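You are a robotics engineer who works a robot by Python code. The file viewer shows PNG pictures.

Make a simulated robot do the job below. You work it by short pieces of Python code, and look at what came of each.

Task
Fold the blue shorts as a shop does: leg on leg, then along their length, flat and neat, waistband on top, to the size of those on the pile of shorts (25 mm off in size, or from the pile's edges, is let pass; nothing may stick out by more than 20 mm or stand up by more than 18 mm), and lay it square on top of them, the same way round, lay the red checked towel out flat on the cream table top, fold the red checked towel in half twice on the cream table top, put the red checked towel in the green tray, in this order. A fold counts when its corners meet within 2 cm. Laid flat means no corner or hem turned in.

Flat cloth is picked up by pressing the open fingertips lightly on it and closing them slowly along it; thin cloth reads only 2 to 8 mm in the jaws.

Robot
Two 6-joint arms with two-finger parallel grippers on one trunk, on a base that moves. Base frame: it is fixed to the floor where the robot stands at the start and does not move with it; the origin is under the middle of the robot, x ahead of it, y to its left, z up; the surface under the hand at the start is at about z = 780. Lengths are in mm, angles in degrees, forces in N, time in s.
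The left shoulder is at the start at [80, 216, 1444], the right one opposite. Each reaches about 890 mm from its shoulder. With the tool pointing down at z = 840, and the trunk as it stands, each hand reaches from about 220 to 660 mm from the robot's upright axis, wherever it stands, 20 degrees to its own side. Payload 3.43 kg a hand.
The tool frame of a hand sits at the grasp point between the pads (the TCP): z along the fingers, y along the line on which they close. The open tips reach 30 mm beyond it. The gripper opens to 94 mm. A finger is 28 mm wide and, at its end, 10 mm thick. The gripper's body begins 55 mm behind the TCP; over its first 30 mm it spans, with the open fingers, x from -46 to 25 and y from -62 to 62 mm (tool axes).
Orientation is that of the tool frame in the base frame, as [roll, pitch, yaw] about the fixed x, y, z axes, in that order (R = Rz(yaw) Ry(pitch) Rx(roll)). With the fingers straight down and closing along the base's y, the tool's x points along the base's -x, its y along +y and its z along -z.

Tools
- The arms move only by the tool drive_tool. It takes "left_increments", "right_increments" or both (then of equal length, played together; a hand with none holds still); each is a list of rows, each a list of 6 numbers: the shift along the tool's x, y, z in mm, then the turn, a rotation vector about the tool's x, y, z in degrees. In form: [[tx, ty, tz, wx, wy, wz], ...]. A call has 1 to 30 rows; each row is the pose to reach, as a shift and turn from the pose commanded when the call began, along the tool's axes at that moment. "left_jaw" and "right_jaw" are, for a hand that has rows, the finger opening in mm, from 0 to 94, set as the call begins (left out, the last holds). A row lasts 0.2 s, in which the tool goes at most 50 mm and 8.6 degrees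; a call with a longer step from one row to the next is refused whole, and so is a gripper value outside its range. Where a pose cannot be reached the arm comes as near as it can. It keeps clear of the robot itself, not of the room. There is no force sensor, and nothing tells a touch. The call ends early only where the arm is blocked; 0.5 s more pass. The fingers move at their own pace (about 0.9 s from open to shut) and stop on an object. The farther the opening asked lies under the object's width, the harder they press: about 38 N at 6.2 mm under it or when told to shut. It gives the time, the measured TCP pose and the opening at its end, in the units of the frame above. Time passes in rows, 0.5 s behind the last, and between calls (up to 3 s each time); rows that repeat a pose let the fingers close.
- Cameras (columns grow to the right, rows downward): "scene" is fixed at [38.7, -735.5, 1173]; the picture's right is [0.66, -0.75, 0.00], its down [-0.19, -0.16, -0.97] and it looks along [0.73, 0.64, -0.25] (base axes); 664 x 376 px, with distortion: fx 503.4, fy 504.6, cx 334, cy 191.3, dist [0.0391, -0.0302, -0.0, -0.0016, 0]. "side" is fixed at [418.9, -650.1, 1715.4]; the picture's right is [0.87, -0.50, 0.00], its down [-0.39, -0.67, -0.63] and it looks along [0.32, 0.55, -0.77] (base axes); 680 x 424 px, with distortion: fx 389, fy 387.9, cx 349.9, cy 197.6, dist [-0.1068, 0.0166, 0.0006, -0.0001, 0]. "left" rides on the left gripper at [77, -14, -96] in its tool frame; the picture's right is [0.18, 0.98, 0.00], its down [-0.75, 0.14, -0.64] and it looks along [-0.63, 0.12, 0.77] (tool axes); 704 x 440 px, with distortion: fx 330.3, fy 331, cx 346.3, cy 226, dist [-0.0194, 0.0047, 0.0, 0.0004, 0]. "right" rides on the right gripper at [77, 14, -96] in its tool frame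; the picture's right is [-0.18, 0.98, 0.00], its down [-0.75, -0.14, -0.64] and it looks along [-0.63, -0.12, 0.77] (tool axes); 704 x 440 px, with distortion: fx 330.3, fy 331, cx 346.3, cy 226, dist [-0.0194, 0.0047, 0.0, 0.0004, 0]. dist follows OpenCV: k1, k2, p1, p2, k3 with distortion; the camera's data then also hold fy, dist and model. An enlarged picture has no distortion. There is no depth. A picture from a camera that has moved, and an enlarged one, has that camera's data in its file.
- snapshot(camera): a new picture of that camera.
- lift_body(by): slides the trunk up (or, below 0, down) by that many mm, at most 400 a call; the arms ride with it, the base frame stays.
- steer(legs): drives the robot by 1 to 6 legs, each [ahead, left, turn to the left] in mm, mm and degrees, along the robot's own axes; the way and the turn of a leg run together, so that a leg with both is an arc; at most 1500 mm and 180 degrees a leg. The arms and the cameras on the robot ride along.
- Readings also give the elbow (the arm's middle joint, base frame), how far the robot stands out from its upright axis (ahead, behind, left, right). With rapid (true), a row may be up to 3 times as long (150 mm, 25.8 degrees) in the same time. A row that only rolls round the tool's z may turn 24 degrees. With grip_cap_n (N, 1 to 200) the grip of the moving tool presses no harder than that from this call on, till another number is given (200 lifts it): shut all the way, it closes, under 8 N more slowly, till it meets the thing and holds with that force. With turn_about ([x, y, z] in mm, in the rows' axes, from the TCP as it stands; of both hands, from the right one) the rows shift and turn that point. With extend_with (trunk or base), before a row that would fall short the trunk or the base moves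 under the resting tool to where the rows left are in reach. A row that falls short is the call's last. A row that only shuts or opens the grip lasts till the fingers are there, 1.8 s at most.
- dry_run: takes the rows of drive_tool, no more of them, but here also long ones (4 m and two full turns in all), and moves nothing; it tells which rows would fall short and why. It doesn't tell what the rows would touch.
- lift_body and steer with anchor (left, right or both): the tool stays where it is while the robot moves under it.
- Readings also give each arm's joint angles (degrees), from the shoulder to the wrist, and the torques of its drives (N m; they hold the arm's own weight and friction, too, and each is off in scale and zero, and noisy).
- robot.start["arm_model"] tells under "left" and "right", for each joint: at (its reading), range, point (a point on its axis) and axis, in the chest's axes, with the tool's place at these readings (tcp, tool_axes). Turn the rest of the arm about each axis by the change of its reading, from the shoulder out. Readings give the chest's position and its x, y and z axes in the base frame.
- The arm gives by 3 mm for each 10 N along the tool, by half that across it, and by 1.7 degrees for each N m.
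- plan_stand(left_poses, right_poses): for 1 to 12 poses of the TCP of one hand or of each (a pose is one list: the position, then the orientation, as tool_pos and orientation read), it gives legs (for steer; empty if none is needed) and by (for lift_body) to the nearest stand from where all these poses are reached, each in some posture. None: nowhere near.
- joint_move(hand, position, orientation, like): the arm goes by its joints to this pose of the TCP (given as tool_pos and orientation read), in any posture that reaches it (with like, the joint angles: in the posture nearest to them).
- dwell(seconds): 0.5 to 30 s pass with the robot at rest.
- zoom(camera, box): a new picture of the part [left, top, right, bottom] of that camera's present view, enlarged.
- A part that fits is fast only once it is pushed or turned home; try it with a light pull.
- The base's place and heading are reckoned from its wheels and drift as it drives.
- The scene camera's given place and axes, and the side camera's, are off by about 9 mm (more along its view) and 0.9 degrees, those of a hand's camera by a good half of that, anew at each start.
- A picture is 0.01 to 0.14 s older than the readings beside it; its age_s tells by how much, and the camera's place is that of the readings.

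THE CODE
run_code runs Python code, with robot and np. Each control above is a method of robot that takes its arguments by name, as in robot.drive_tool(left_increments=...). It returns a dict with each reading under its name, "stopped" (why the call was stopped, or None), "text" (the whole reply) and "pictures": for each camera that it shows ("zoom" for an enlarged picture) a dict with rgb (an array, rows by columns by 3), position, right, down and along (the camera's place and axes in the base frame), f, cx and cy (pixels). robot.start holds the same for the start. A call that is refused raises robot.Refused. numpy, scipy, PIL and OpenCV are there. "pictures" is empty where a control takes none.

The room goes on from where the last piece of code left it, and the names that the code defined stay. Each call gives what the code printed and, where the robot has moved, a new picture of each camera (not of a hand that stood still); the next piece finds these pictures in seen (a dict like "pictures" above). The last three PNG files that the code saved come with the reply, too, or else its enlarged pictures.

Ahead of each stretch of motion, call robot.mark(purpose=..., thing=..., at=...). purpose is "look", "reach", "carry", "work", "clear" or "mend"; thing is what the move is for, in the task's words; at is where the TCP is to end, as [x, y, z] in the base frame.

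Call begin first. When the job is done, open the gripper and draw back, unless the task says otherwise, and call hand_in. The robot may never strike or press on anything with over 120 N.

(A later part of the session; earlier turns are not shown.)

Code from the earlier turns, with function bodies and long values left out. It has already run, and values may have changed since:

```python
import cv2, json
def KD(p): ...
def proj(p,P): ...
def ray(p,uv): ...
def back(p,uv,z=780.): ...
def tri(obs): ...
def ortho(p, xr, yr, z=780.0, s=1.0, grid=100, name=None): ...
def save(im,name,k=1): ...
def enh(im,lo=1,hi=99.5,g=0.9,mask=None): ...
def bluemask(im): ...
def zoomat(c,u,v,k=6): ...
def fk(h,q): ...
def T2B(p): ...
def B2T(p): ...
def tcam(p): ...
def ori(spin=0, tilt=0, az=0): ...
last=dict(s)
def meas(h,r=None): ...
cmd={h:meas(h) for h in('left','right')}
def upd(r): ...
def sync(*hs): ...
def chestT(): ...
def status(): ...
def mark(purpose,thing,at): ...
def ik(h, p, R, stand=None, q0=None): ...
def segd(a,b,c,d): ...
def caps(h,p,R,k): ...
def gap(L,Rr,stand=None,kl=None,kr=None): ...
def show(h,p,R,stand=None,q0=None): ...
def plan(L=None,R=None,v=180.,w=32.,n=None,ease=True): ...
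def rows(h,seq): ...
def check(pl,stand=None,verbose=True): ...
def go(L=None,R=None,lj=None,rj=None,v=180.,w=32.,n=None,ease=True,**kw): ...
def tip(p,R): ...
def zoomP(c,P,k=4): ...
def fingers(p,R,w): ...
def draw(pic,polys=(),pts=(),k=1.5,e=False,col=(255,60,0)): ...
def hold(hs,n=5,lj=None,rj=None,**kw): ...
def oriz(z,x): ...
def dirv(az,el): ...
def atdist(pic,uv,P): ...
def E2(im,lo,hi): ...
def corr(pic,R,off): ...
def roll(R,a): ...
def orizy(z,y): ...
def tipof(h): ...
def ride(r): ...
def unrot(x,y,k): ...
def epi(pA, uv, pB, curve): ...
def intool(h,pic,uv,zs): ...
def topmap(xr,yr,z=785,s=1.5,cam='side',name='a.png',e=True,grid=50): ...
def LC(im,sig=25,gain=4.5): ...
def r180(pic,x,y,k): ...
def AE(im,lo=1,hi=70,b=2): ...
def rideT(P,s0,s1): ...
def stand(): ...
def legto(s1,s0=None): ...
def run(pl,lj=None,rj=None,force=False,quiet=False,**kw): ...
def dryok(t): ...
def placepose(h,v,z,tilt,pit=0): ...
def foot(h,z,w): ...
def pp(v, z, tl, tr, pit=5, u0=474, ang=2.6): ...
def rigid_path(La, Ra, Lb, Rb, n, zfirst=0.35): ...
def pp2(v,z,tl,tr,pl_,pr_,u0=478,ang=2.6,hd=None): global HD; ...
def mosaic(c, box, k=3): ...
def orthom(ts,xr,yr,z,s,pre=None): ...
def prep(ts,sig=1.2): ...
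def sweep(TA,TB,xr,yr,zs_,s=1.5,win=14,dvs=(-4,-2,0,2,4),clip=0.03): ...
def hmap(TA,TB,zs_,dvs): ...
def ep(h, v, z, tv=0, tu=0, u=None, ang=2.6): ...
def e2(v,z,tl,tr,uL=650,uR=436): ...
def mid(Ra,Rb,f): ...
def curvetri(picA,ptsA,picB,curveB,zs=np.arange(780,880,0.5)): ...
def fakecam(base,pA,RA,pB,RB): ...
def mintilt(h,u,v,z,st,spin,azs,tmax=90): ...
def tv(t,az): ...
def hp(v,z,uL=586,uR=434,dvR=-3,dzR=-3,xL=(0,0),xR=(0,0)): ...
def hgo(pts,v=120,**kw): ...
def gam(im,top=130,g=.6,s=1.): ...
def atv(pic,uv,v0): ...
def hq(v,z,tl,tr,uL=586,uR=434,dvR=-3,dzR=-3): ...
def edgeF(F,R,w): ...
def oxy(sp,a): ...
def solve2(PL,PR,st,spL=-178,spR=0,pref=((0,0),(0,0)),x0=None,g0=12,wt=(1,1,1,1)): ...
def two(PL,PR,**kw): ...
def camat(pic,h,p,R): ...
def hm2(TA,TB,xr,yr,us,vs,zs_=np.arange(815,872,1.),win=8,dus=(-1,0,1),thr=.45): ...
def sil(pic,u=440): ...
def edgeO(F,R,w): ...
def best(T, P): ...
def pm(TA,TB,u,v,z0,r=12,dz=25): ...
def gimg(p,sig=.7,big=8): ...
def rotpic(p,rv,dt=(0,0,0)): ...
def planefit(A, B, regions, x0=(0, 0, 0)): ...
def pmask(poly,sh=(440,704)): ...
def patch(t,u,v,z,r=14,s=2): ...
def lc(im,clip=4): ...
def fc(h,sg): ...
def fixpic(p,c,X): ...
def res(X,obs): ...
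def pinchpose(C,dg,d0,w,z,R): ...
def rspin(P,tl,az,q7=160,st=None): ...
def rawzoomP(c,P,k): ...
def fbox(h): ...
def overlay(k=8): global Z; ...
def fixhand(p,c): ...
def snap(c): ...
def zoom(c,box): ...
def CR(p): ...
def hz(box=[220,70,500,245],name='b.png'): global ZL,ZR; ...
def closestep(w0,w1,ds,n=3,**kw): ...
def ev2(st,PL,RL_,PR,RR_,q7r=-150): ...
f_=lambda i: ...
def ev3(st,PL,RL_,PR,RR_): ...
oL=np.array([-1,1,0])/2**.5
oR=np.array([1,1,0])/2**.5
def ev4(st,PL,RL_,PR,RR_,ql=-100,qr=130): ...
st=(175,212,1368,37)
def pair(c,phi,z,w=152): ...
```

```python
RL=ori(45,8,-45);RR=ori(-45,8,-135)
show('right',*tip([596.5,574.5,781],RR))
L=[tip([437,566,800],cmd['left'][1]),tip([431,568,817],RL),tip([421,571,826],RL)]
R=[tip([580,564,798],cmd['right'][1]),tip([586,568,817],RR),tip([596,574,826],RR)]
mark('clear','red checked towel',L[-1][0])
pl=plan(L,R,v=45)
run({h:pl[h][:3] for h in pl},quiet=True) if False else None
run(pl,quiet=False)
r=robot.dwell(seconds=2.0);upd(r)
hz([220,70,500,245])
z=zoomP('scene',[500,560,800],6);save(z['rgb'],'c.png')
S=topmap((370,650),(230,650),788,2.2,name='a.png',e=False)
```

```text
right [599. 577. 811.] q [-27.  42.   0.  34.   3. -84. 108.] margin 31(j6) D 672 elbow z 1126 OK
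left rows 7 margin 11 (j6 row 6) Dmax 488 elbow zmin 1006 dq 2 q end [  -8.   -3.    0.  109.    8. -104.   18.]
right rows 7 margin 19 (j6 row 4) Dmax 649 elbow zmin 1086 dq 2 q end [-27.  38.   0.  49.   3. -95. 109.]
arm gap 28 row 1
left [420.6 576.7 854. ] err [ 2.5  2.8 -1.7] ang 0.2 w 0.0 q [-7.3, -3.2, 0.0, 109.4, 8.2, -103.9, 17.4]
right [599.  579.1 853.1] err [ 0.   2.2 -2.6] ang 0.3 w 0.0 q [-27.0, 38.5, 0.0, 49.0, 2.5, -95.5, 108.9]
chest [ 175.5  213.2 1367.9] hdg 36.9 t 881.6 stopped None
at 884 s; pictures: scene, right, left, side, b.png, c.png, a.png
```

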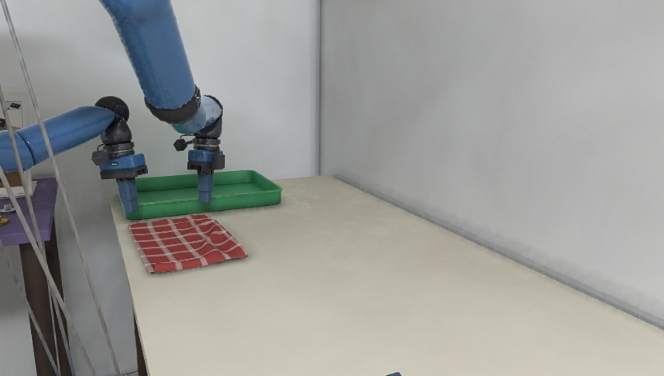

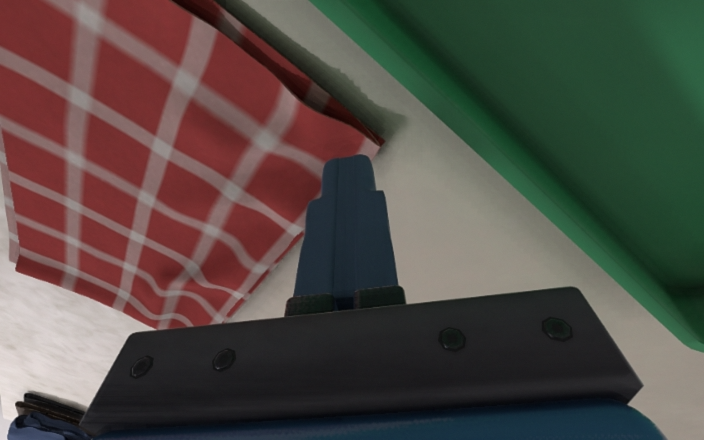

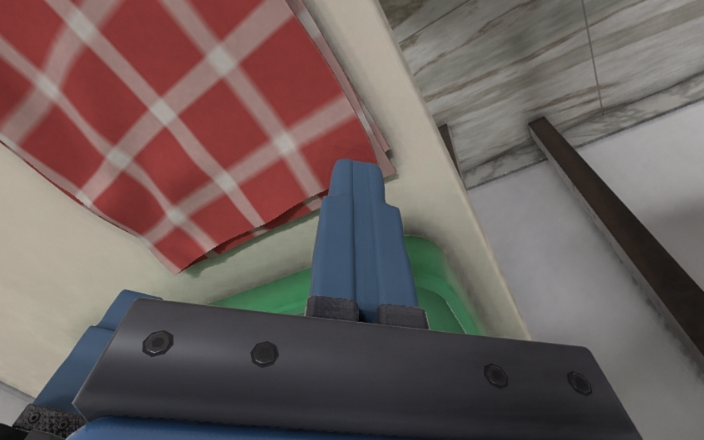

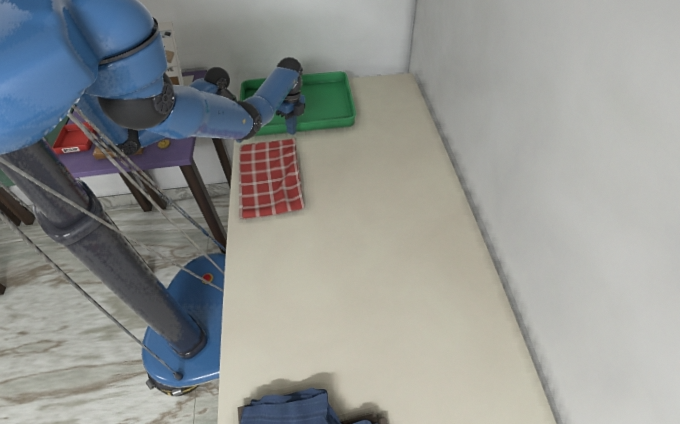

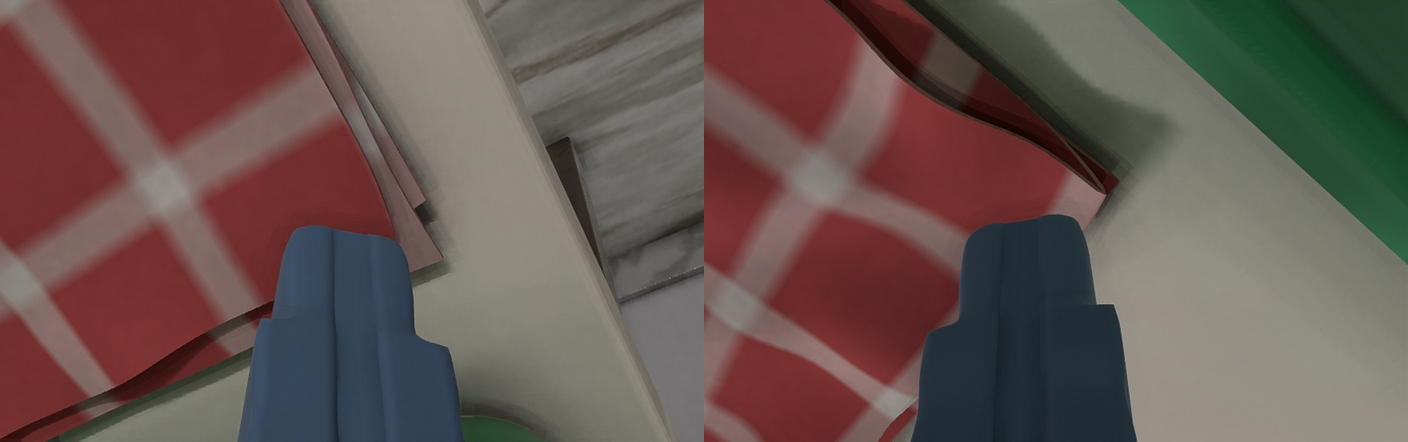

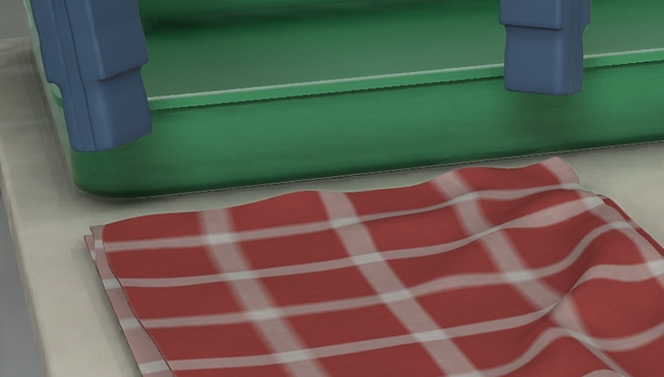

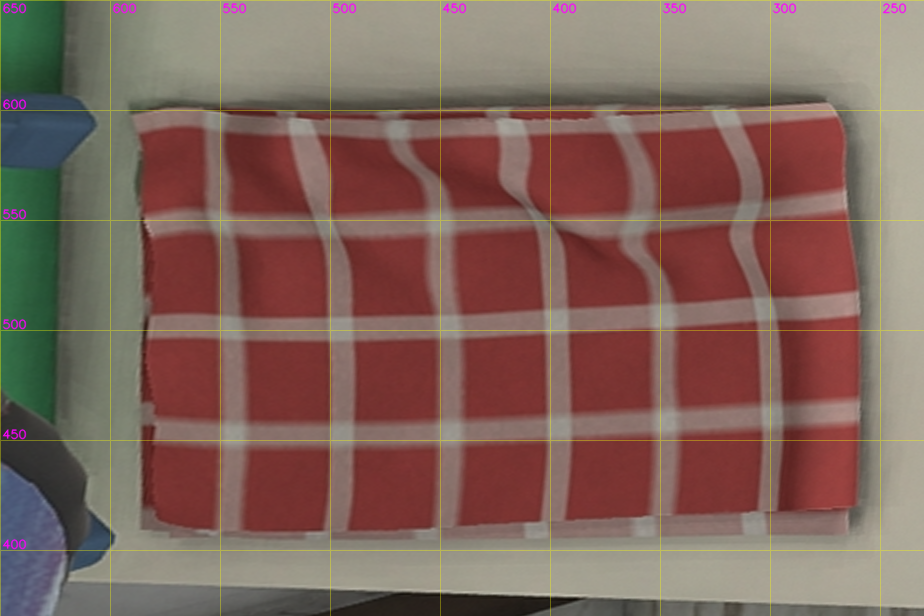

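```python
Z=zoomP('scene',[510,420,790],4);S=zoomP('side',[510,420,790],4.5)
save(np.hstack([S['rgb'][:370],Z['rgb'][:370]]),'c.png')
ZL=zoom('left',[340,110,440,190]);save(np.clip(ZL['rgb'].astype(float)*1.3,0,255).astype(np.uint8),'b.png')
Z3=zoomP('scene',[415,570,785],6);im=Z3['rgb'][140:240,270:440];save(cv2.resize(im,None,fx=4,fy=4,interpolation=cv2.INTER_CUBIC),'a.png')
```

```text
at 884 s; pictures: c.png, b.png, a.png
```

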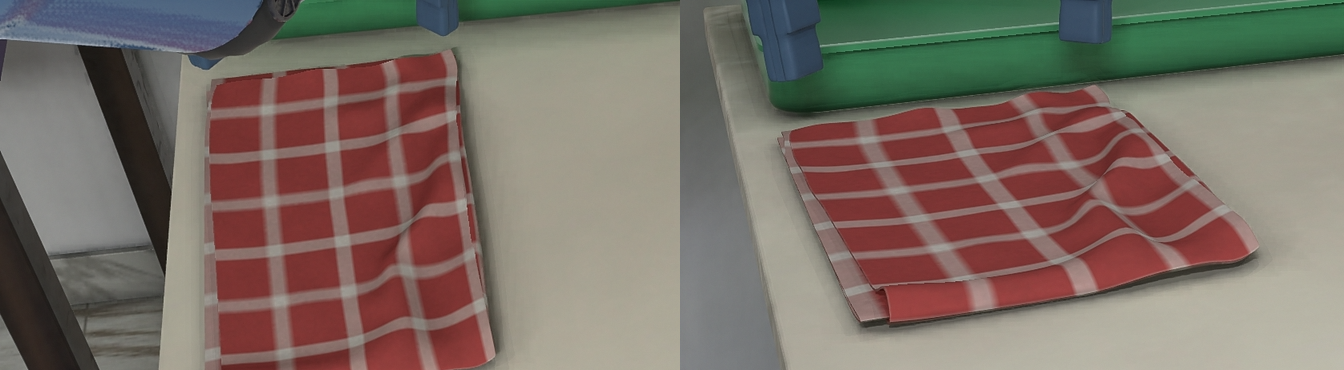

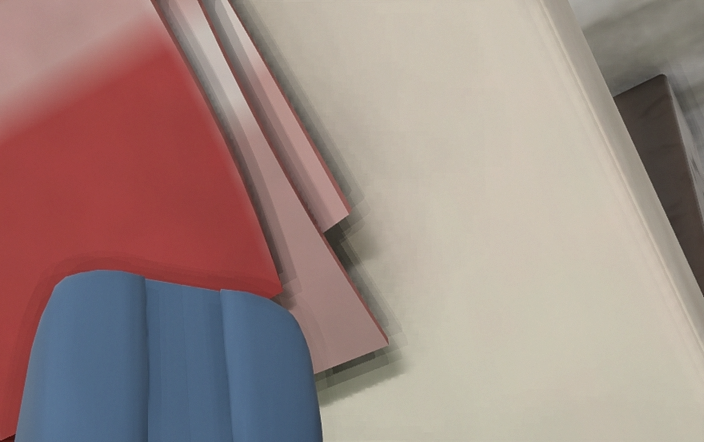

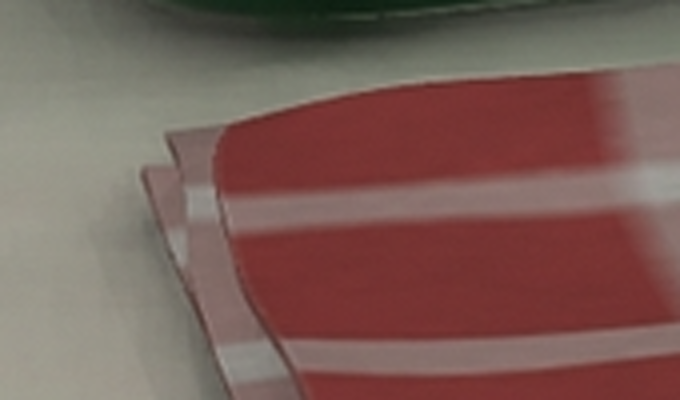

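```python
for a_,b_ in (((393,88),(350,108)),((397,133),(375,135)),((403,180),(397,163)),((412,222),(417,187)),((408,270),(430,207)),((418,323),(472,239)),((428,208),(445,163)),((342,241),(323,208))):
    print(tri([(S,a_),(Z,b_)]))
for n,uv,zz_ in (('B',(282,293),790),('A',(388,343),788),('C',(349,213),786)): print(n,np.round(back(ZL,uv,zz_),1))
ZR=zoom('right',[220,70,500,245]);print(back(ZR,(1105-704,193),793),back(ZR,(1118-704,181),784))
```

```text
(array([549.4, 543.6, 796.5]), [1.4, 1.4])
(array([551. , 494.8, 793.8]), [0.5, 0.5])
(array([552.2, 447.8, 790.5]), [0.5, 0.5])
(array([554.6, 407.8, 787.7]), [0.9, 0.9])
(array([548.9, 357. , 793.3]), [1.1, 1.1])
(array([554.8, 306.3, 792.3]), [1.4, 1.4])
(array([569.2, 406.4, 800.7]), [0.7, 0.7])
(array([502. , 400.2, 785.7]), [2.1, 2.1])
B [417.3 581.8 790. ]
A [411.8 592.6 788. ]
C [408.7 579.5 786. ]
[602.6 583.4 793. ] [605.4 583.2 784. ]
at 884 s; pictures: 2074_zoom.png
```

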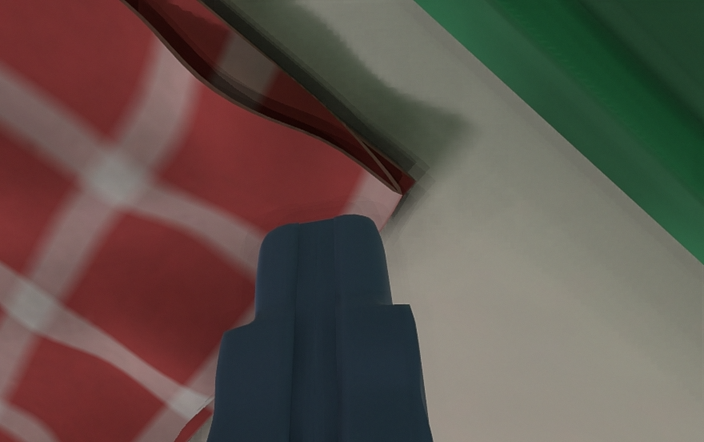

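```python
RL=ori(45,7.5,-45);RR=ori(-45,8,-135)
PL=np.array([421,568.5,785.3]);PR=np.array([594.3,571,785.])
mark('reach','red checked towel',tip(PL,RL)[0])
go([tip(PL+[0,0,22],RL),tip(PL,RL)],[tip(PR+[0,0,22],RR),tip(PR,RR)],lj=57,rj=41,v=28)
hz([240,90,480,240])
z=zoomP('scene',[500,560,800],6);save(z['rgb'],'c.png')
```

```text
left rows 9 margin 11 (j6 row 0) Dmax 480 elbow zmin 1004 dq 1 q end [ -8.  -4.   0. 104.   7. -97.  18.]
right rows 9 margin 19 (j6 row 0) Dmax 664 elbow zmin 1103 dq 2 q end [-27.  39.   0.  41.   3. -87. 109.]
arm gap 66 row 8
left [417.8 571.9 813.9] err [-0.5  0.7 -1.1] ang 0.2 w 56.8 q [-8.2, -3.9, 0.0, 103.0, 7.4, -97.2, 17.3]
right [597.7 574.1 814.7] err [ 0.4  0.1 -0. ] ang 0.3 w 41.1 q [-27.0, 40.4, 0.0, 38.1, 2.5, -86.5, 108.5]
chest [ 174.6  211.9 1368. ] hdg 36.9 t 885.5 stopped None
at 886 s; pictures: scene, right, left, side, b.png, c.png
```

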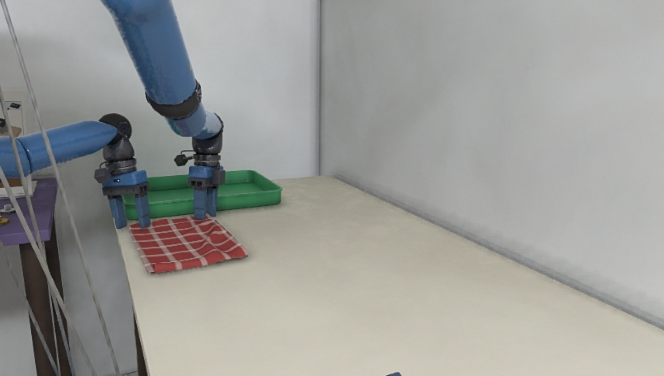

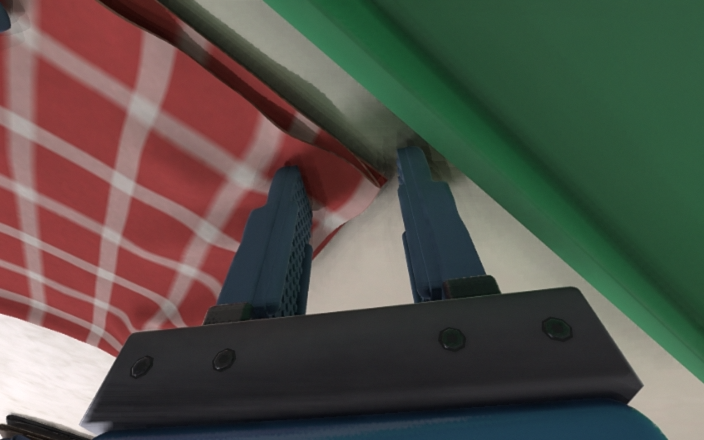

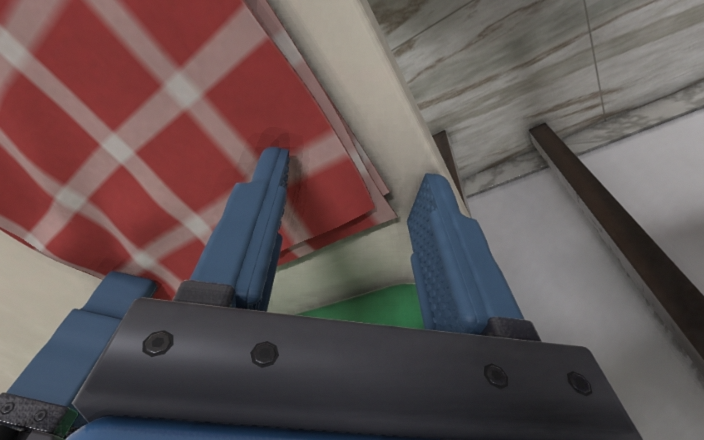

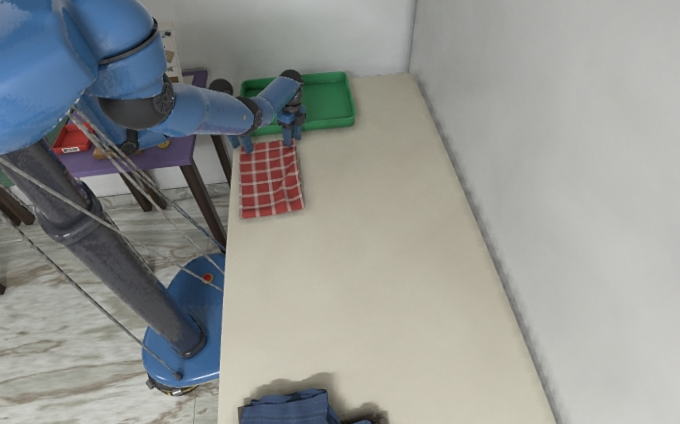

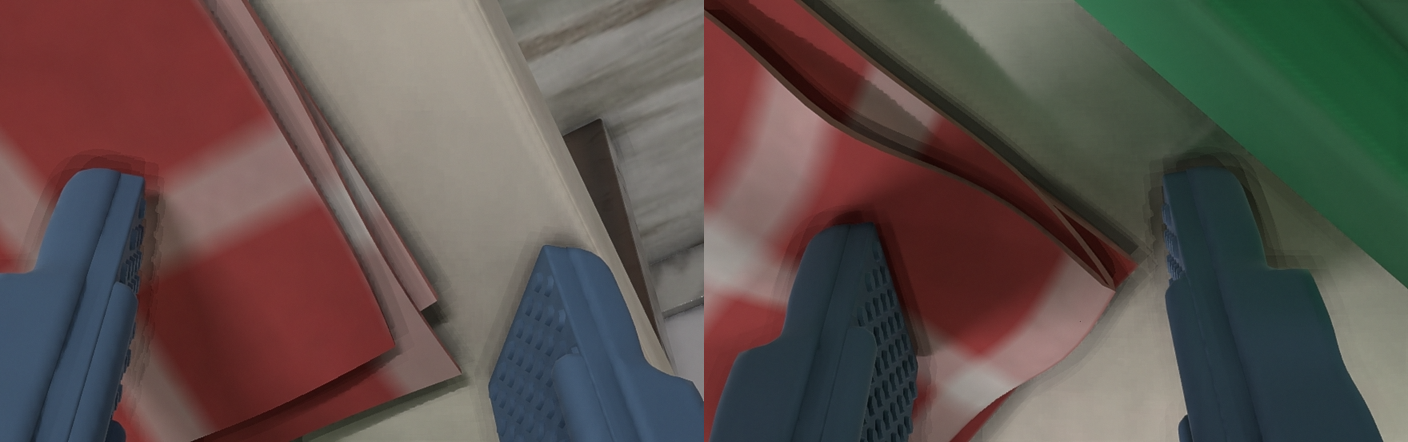

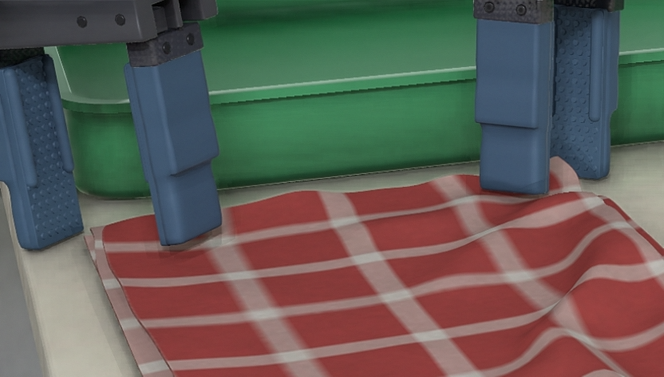

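```python
ZL=zoom('left',[330,150,450,240]);save(np.clip(ZL['rgb'].astype(float)*1.35,0,255).astype(np.uint8),'b.png')
Z3=zoomP('scene',[415,570,785],6);im=Z3['rgb'][130:230,240:410];save(cv2.resize(im,None,fx=4,fy=4,interpolation=cv2.INTER_CUBIC),'a.png')
print(last['left_joint torques'])
```

```text
[-0.06, 9.17, 0.55, 7.35, -0.12, 0.59, -0.02]
at 886 s; pictures: b.png, a.png
```

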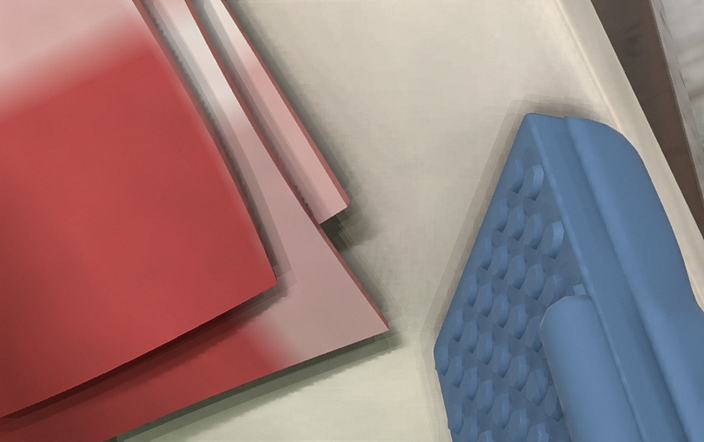

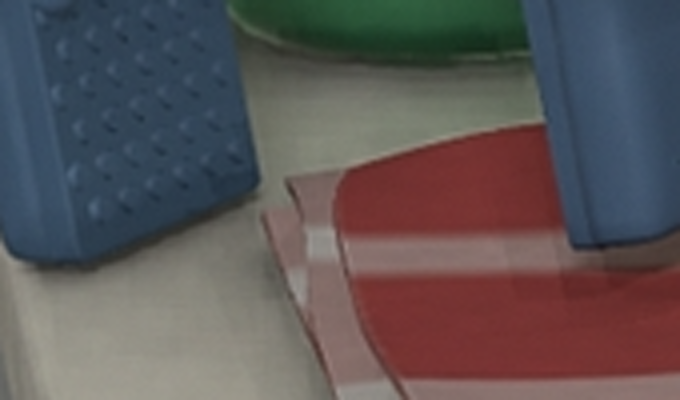

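```python
iL=-oL;iR=-oR
PL=tipof('left');PR=tipof('right')
xs=[0,2,4,6,8,10,12,14]
pl={'left':[tip(PL+iL*x+[0,0,-0.9-0.13*x],RL) for x in xs],'right':[tip(PR+iR*min(x,10)+[0,0,0.6-0.12*min(x,10)],RR) for x in xs]}
run({h:pl[h][:1] for h in pl},quiet=True) if False else None
run(pl,lj=29,rj=21,quiet=True,grip_cap_n=7.9);status()
hz([240,90,480,240])
z=zoomP('scene',[500,560,800],6);save(z['rgb'],'c.png')
```

```text
left [429.8 564.1 813.7] err [1.7 2.7 1.4] ang 0.2 w 28.7 q [-10.4, -3.2, 0.0, 102.0, 7.4, -96.4, 19.5]
right [590.3 568.5 814.1] err [ 0.1  1.7 -0. ] ang 0.5 w 20.9 q [-27.4, 37.8, 0.0, 42.7, 2.6, -88.6, 109.0]
chest [ 174.5  211.7 1367.8] hdg 36.9 t 892.5 stopped None
at 893 s; pictures: scene, right, left, side, b.png, c.png
```

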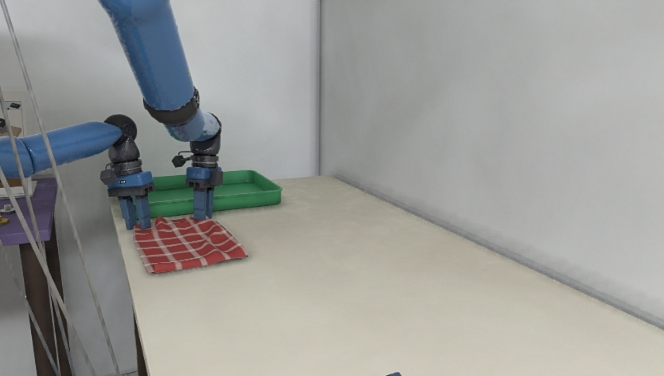

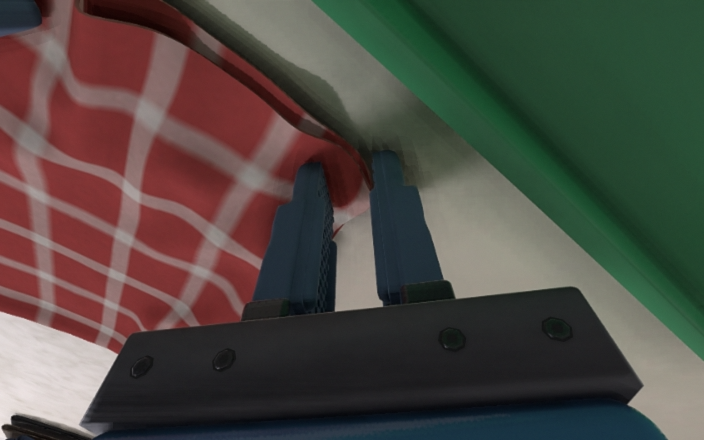

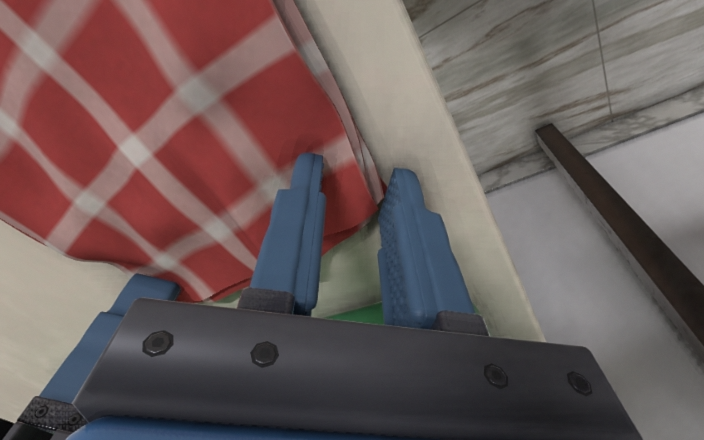

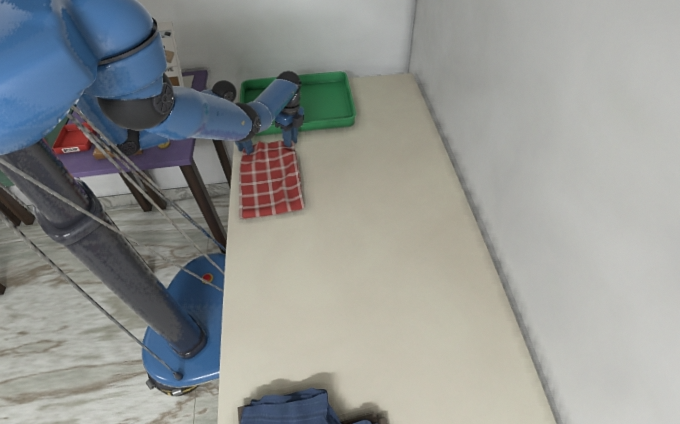

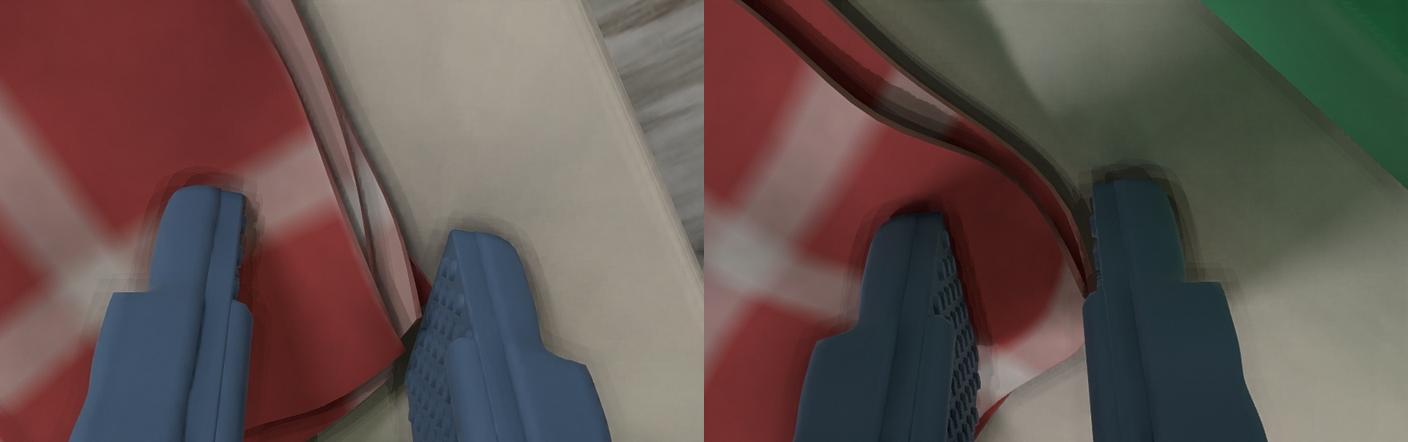

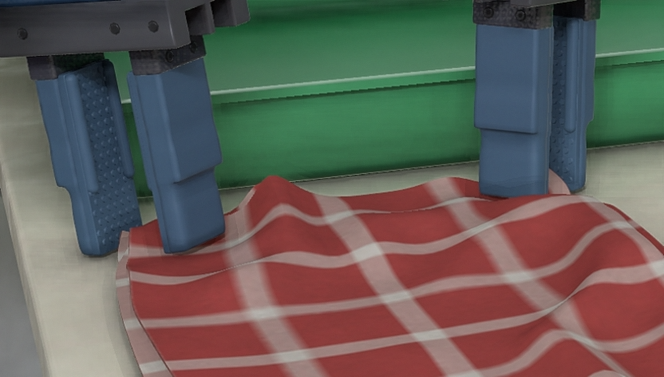

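```python
ZL=zoom('left',[320,140,440,240]);save(np.clip(ZL['rgb'].astype(float)*1.6,0,255).astype(np.uint8),'b.png')
Z3=zoomP('scene',[425,565,785],6);im=Z3['rgb'][100:230,250:480];save(cv2.resize(im,None,fx=3,fy=3,interpolation=cv2.INTER_CUBIC),'a.png')
ZR=zoom('right',[0,0,260,160]);save(np.clip(ZR['rgb'].astype(float)*1.6,0,255).astype(np.uint8),'c.png')
```

```text
at 893 s; pictures: b.png, a.png, c.png
```

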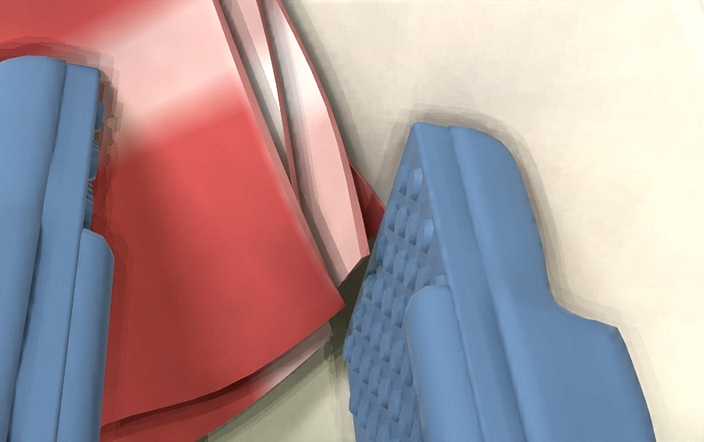

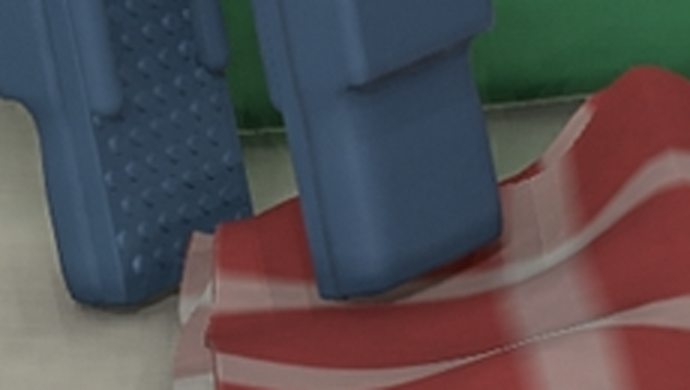

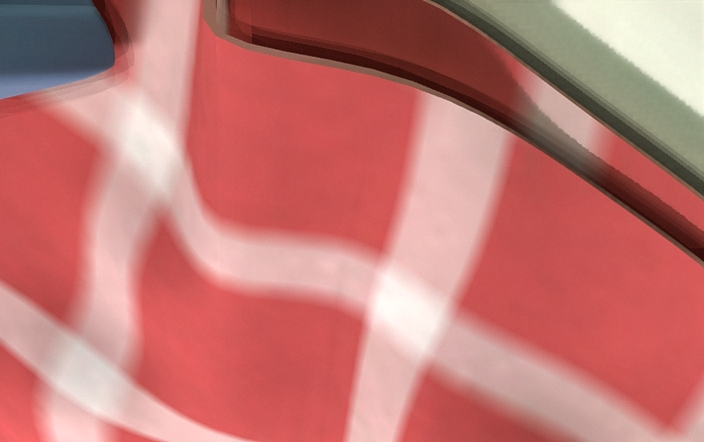

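```python
print('D',np.round(back(ZL,(387,210),781),1))
def yout(th): return oL*np.cos(np.radians(th))-np.array([0,0,1])*np.sin(np.radians(th))
Pi=tipof('left')-yout(7.5)*14.5+np.array([0,0,0.8])
PR=tipof('right')
ws=[29,27,24,21,18,17];ths=[9,10,11,12,12.7,13]
pl={'left':[tip(Pi+yout(t)*w/2,ori(45,t,-45)) for w,t in zip(ws,ths)],'right':[tip(PR+iR*x+[0,0,0.3],ori(-45,8+0.3*x,-135)) for x in (0,2,4,6,7.5,8)]}
run(pl,lj=17,rj=0,quiet=True,grip_cap_n=7.9);status()
hz([280,110,460,222])
z=zoomP('scene',[500,560,800],6);save(z['rgb'],'c.png')
```

```text
D [420.6 569.2 781. ]
left [430.3 560.5 814.4] err [-0.2  1.4  1.8] ang 0.4 w 15.6 q [-7.9, -4.1, 0.0, 102.4, 12.4, -94.4, 17.4]
right [584.7 564.3 815. ] err [-0.7  2.2  0.8] ang 0.5 w 6.5 q [-27.4, 38.2, 0.0, 42.1, 3.1, -90.5, 109.0]
chest [ 174.8  210.6 1367.1] hdg 36.9 t 894.1 stopped None
at 894 s; pictures: scene, right, left, side, b.png, c.png
```

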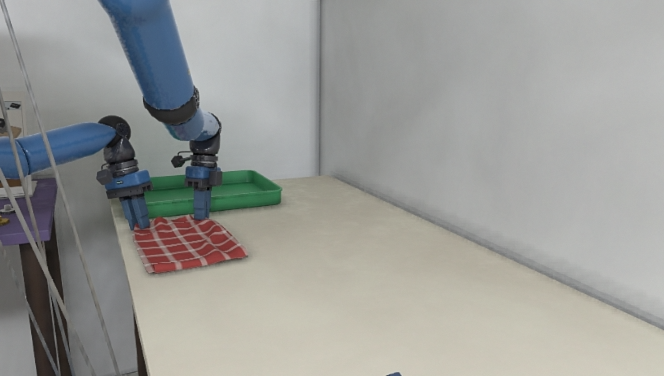

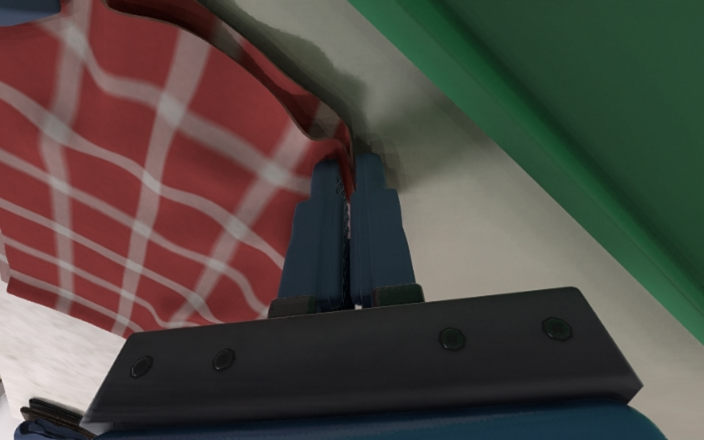

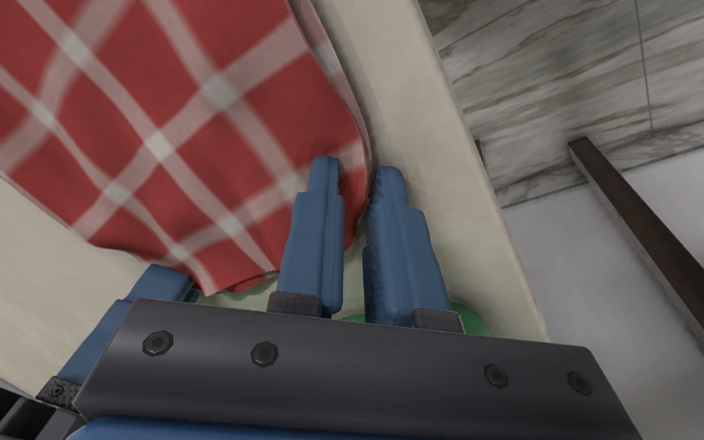

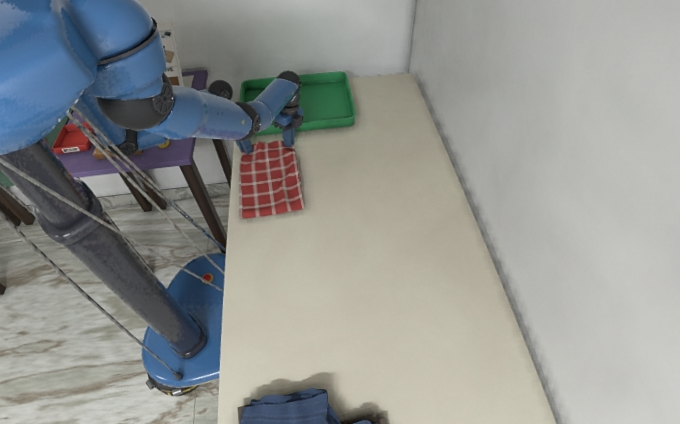

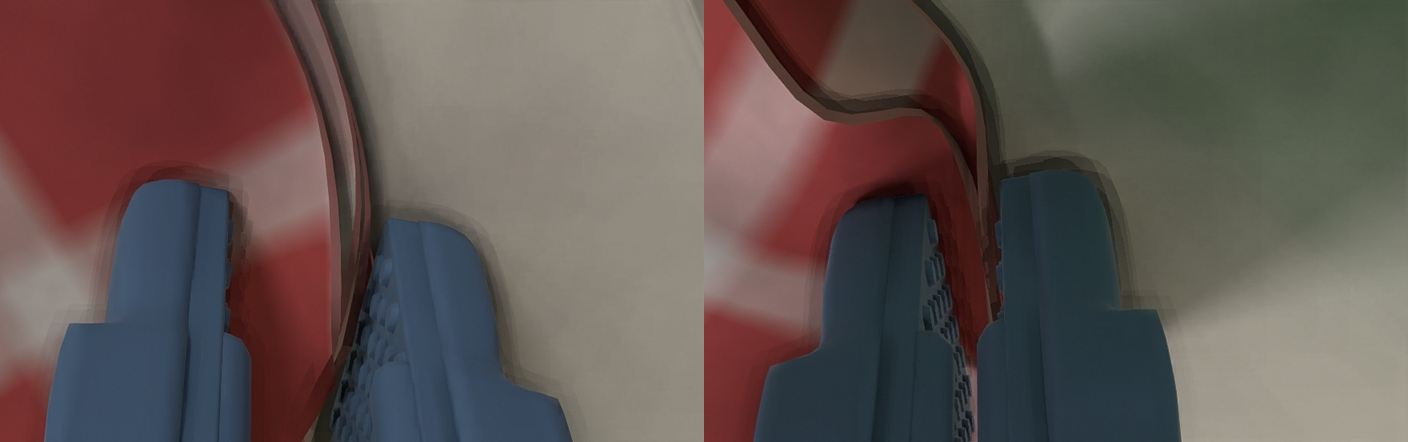

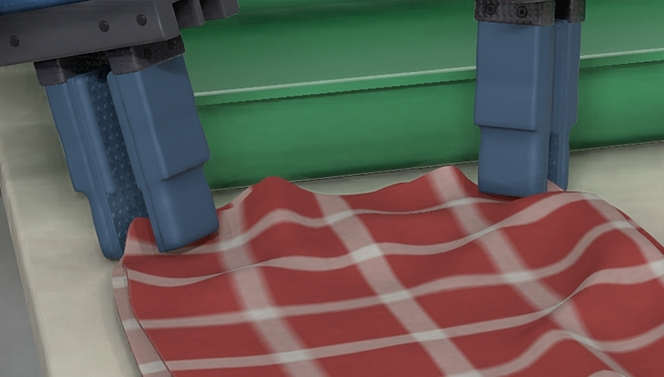

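```python
ws=[17,14,11,8,7,7];ths=[13,13,13,13,13,13]
pl={'left':[tip(Pi+yout(t)*w/2+[0,0,0.5],ori(45,t,-45)) for w,t in zip(ws,ths)],'right':[cmd['right']]*6}
run(pl,lj=0,rj=0,quiet=True,grip_cap_n=7.9);status()
hz([280,110,460,222])
z=zoomP('scene',[500,560,800],6);save(z['rgb'],'c.png')
```

```text
left [433.6 557.6 815. ] err [-0.3  2.   0.8] ang 0.2 w 4.5 q [-8.6, -4.0, 0.0, 102.5, 12.5, -94.3, 18.1]
right [584.7 564.4 815. ] err [-0.7  2.3  0.8] ang 0.6 w 6.5 q [-27.4, 38.2, 0.0, 42.1, 3.1, -90.5, 109.0]
chest [ 175.2  210.9 1367.1] hdg 36.9 t 896.1 stopped None
at 896 s; pictures: scene, left, side, b.png, c.png
```

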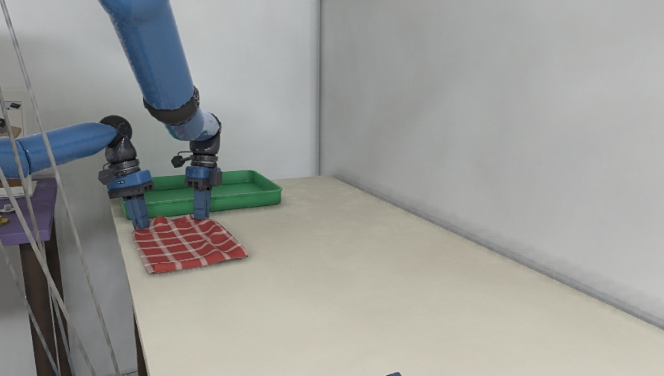

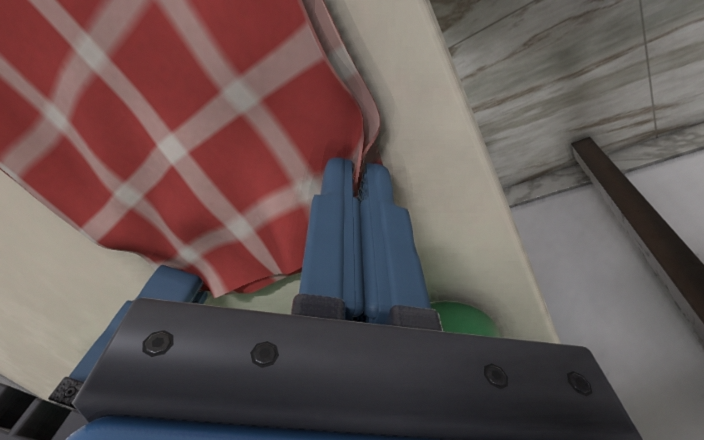

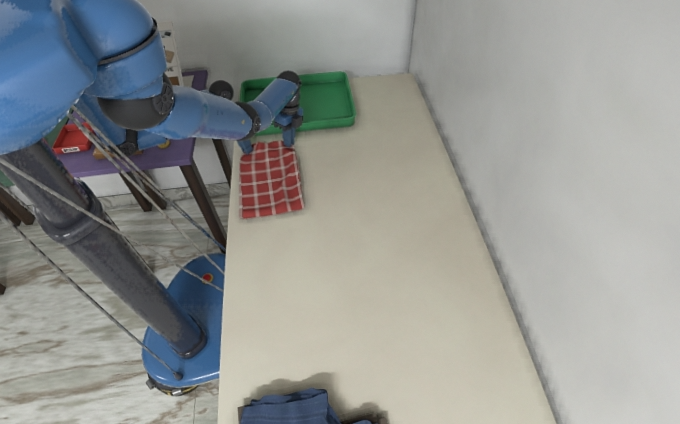

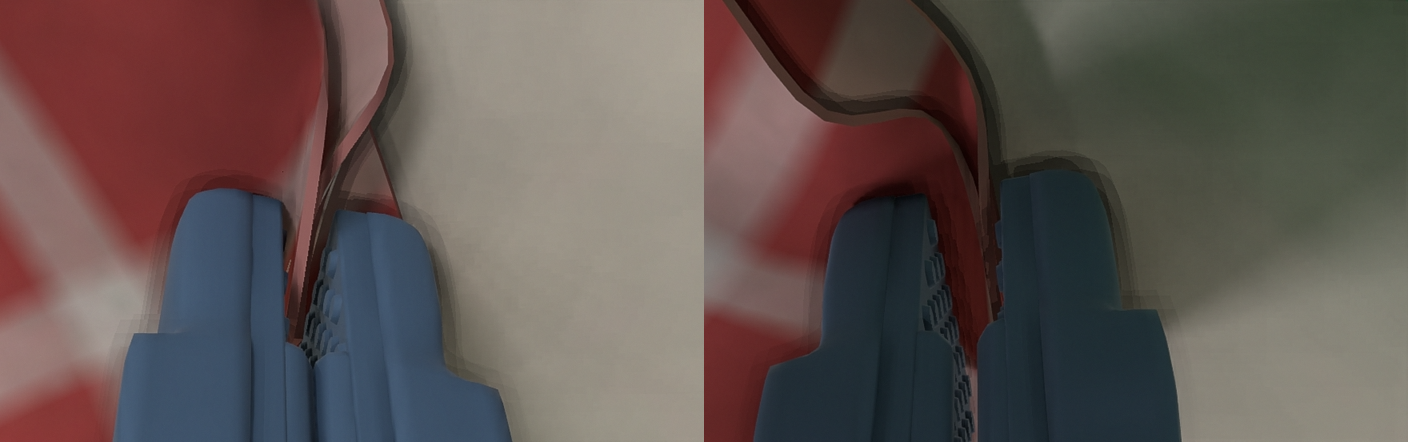

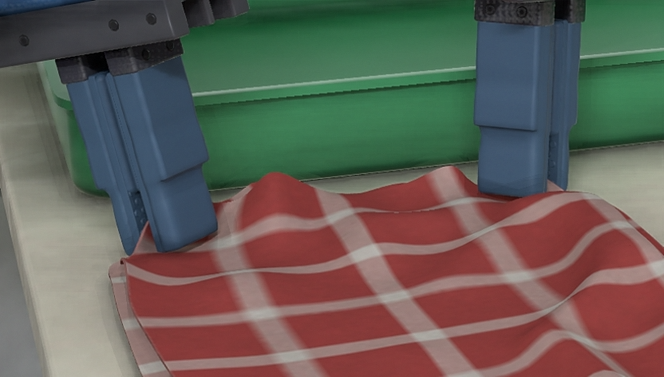

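```python
RL=cmd['left'][1]
P=tipof('left')+np.array([0,0,22.])
mark('mend','red checked towel: take the bottom ply too',tip(P,RL)[0])
pl={'left':[cmd['left']]*1+plan([tip(P,RL)],None,v=40)['left']}
pl['right']=[cmd['right']]*len(pl['left'])
run(pl,lj=0,rj=0,grip_cap_n=25,quiet=True);status()
hz([280,90,480,215])
z=zoomP('scene',[440,560,795],6);save(cv2.resize(z['rgb'][80:260,180:480],None,fx=2.4,fy=2.4,interpolation=cv2.INTER_CUBIC),'c.png')
```

```text
left [435.4 558.  835.4] err [ 1.5  2.4 -0.8] ang 0.3 w 3.4 q [-8.5, -3.7, 0.0, 105.8, 12.8, -98.1, 18.9]
right [584.4 564.2 815.2] err [-1.   2.1  1. ] ang 0.8 w 3.6 q [-27.4, 38.3, 0.0, 41.9, 3.1, -90.7, 109.1]
chest [ 175.3  210.7 1367.1] hdg 36.9 t 897.5 stopped None
at 898 s; pictures: scene, right, left, side, b.png, c.png
```

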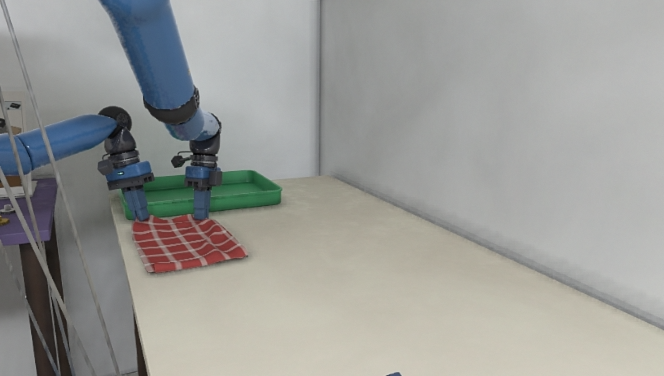

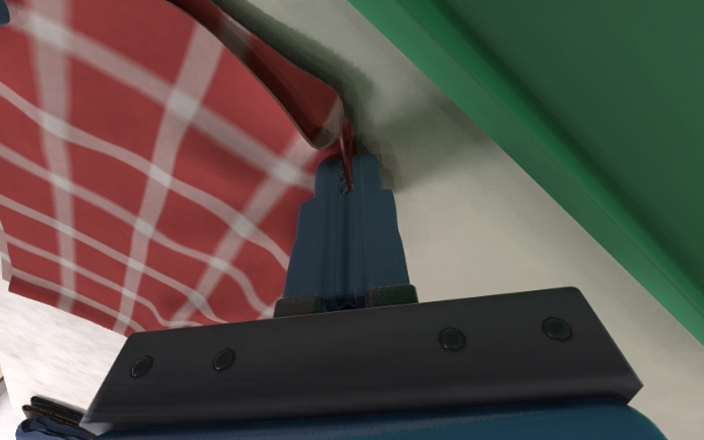

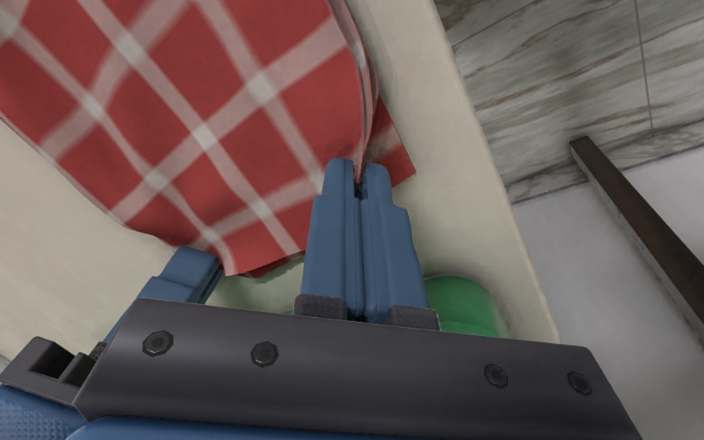

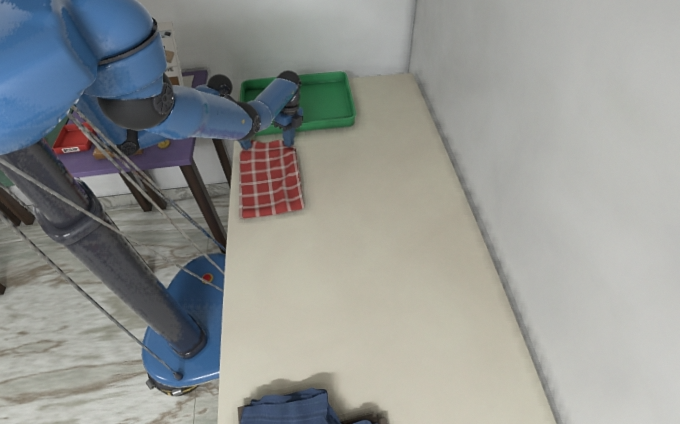

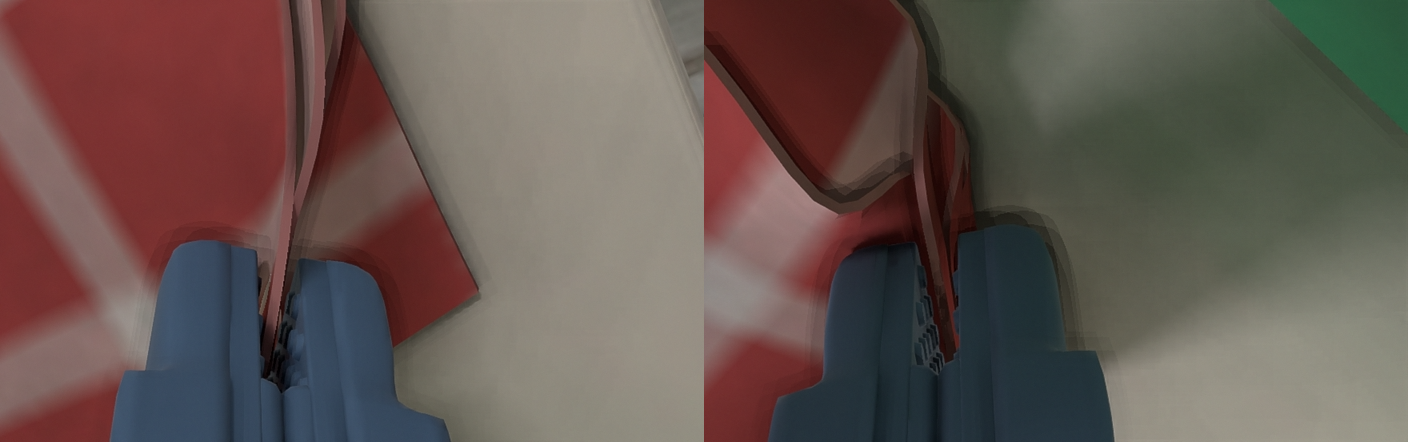

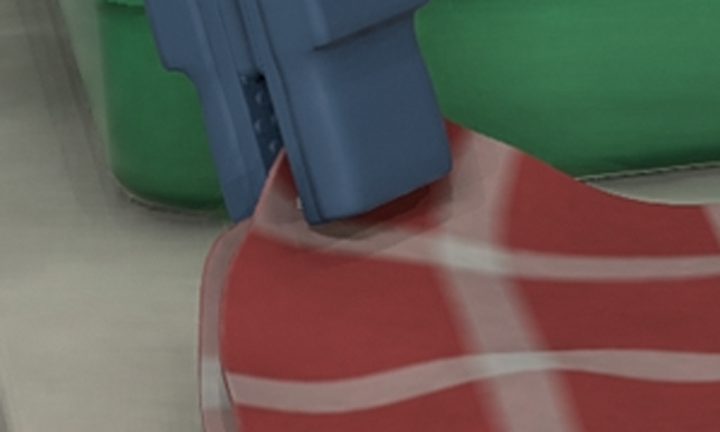

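```python
def st_(p): return np.round([(p[1]-p[0])/2**.5,(p[0]+p[1])/2**.5,p[2]],1)
for uv in [(479,292),(400,345),(360,35)]: p=back(ZL,uv,781);print(np.round(p,1),st_(p))
m=meas('left');pt=m[0]+30*m[1][:,2];print('tips',pt,st_(pt),st_(tipof('left')))
ZL2=zoom('left',[150,200,330,312]);ZR2=zoom('right',[180,0,420,150]);save(np.hstack([ZL2['rgb'][:430],ZR2['rgb'][:430]]),'b.png')
```

```text
[418.3 569.3 781. ] [106.7 698.3 781. ]
[432.5 571.8 781. ] [ 98.5 710.1 781. ]
[415.1 530.3 781. ] [ 81.5 668.5 781. ]
tips [440.3 553.2 806.2] [ 79.8 702.4 806.2] [ 79.3 699.7 807. ]
at 898 s; pictures: b.png
```

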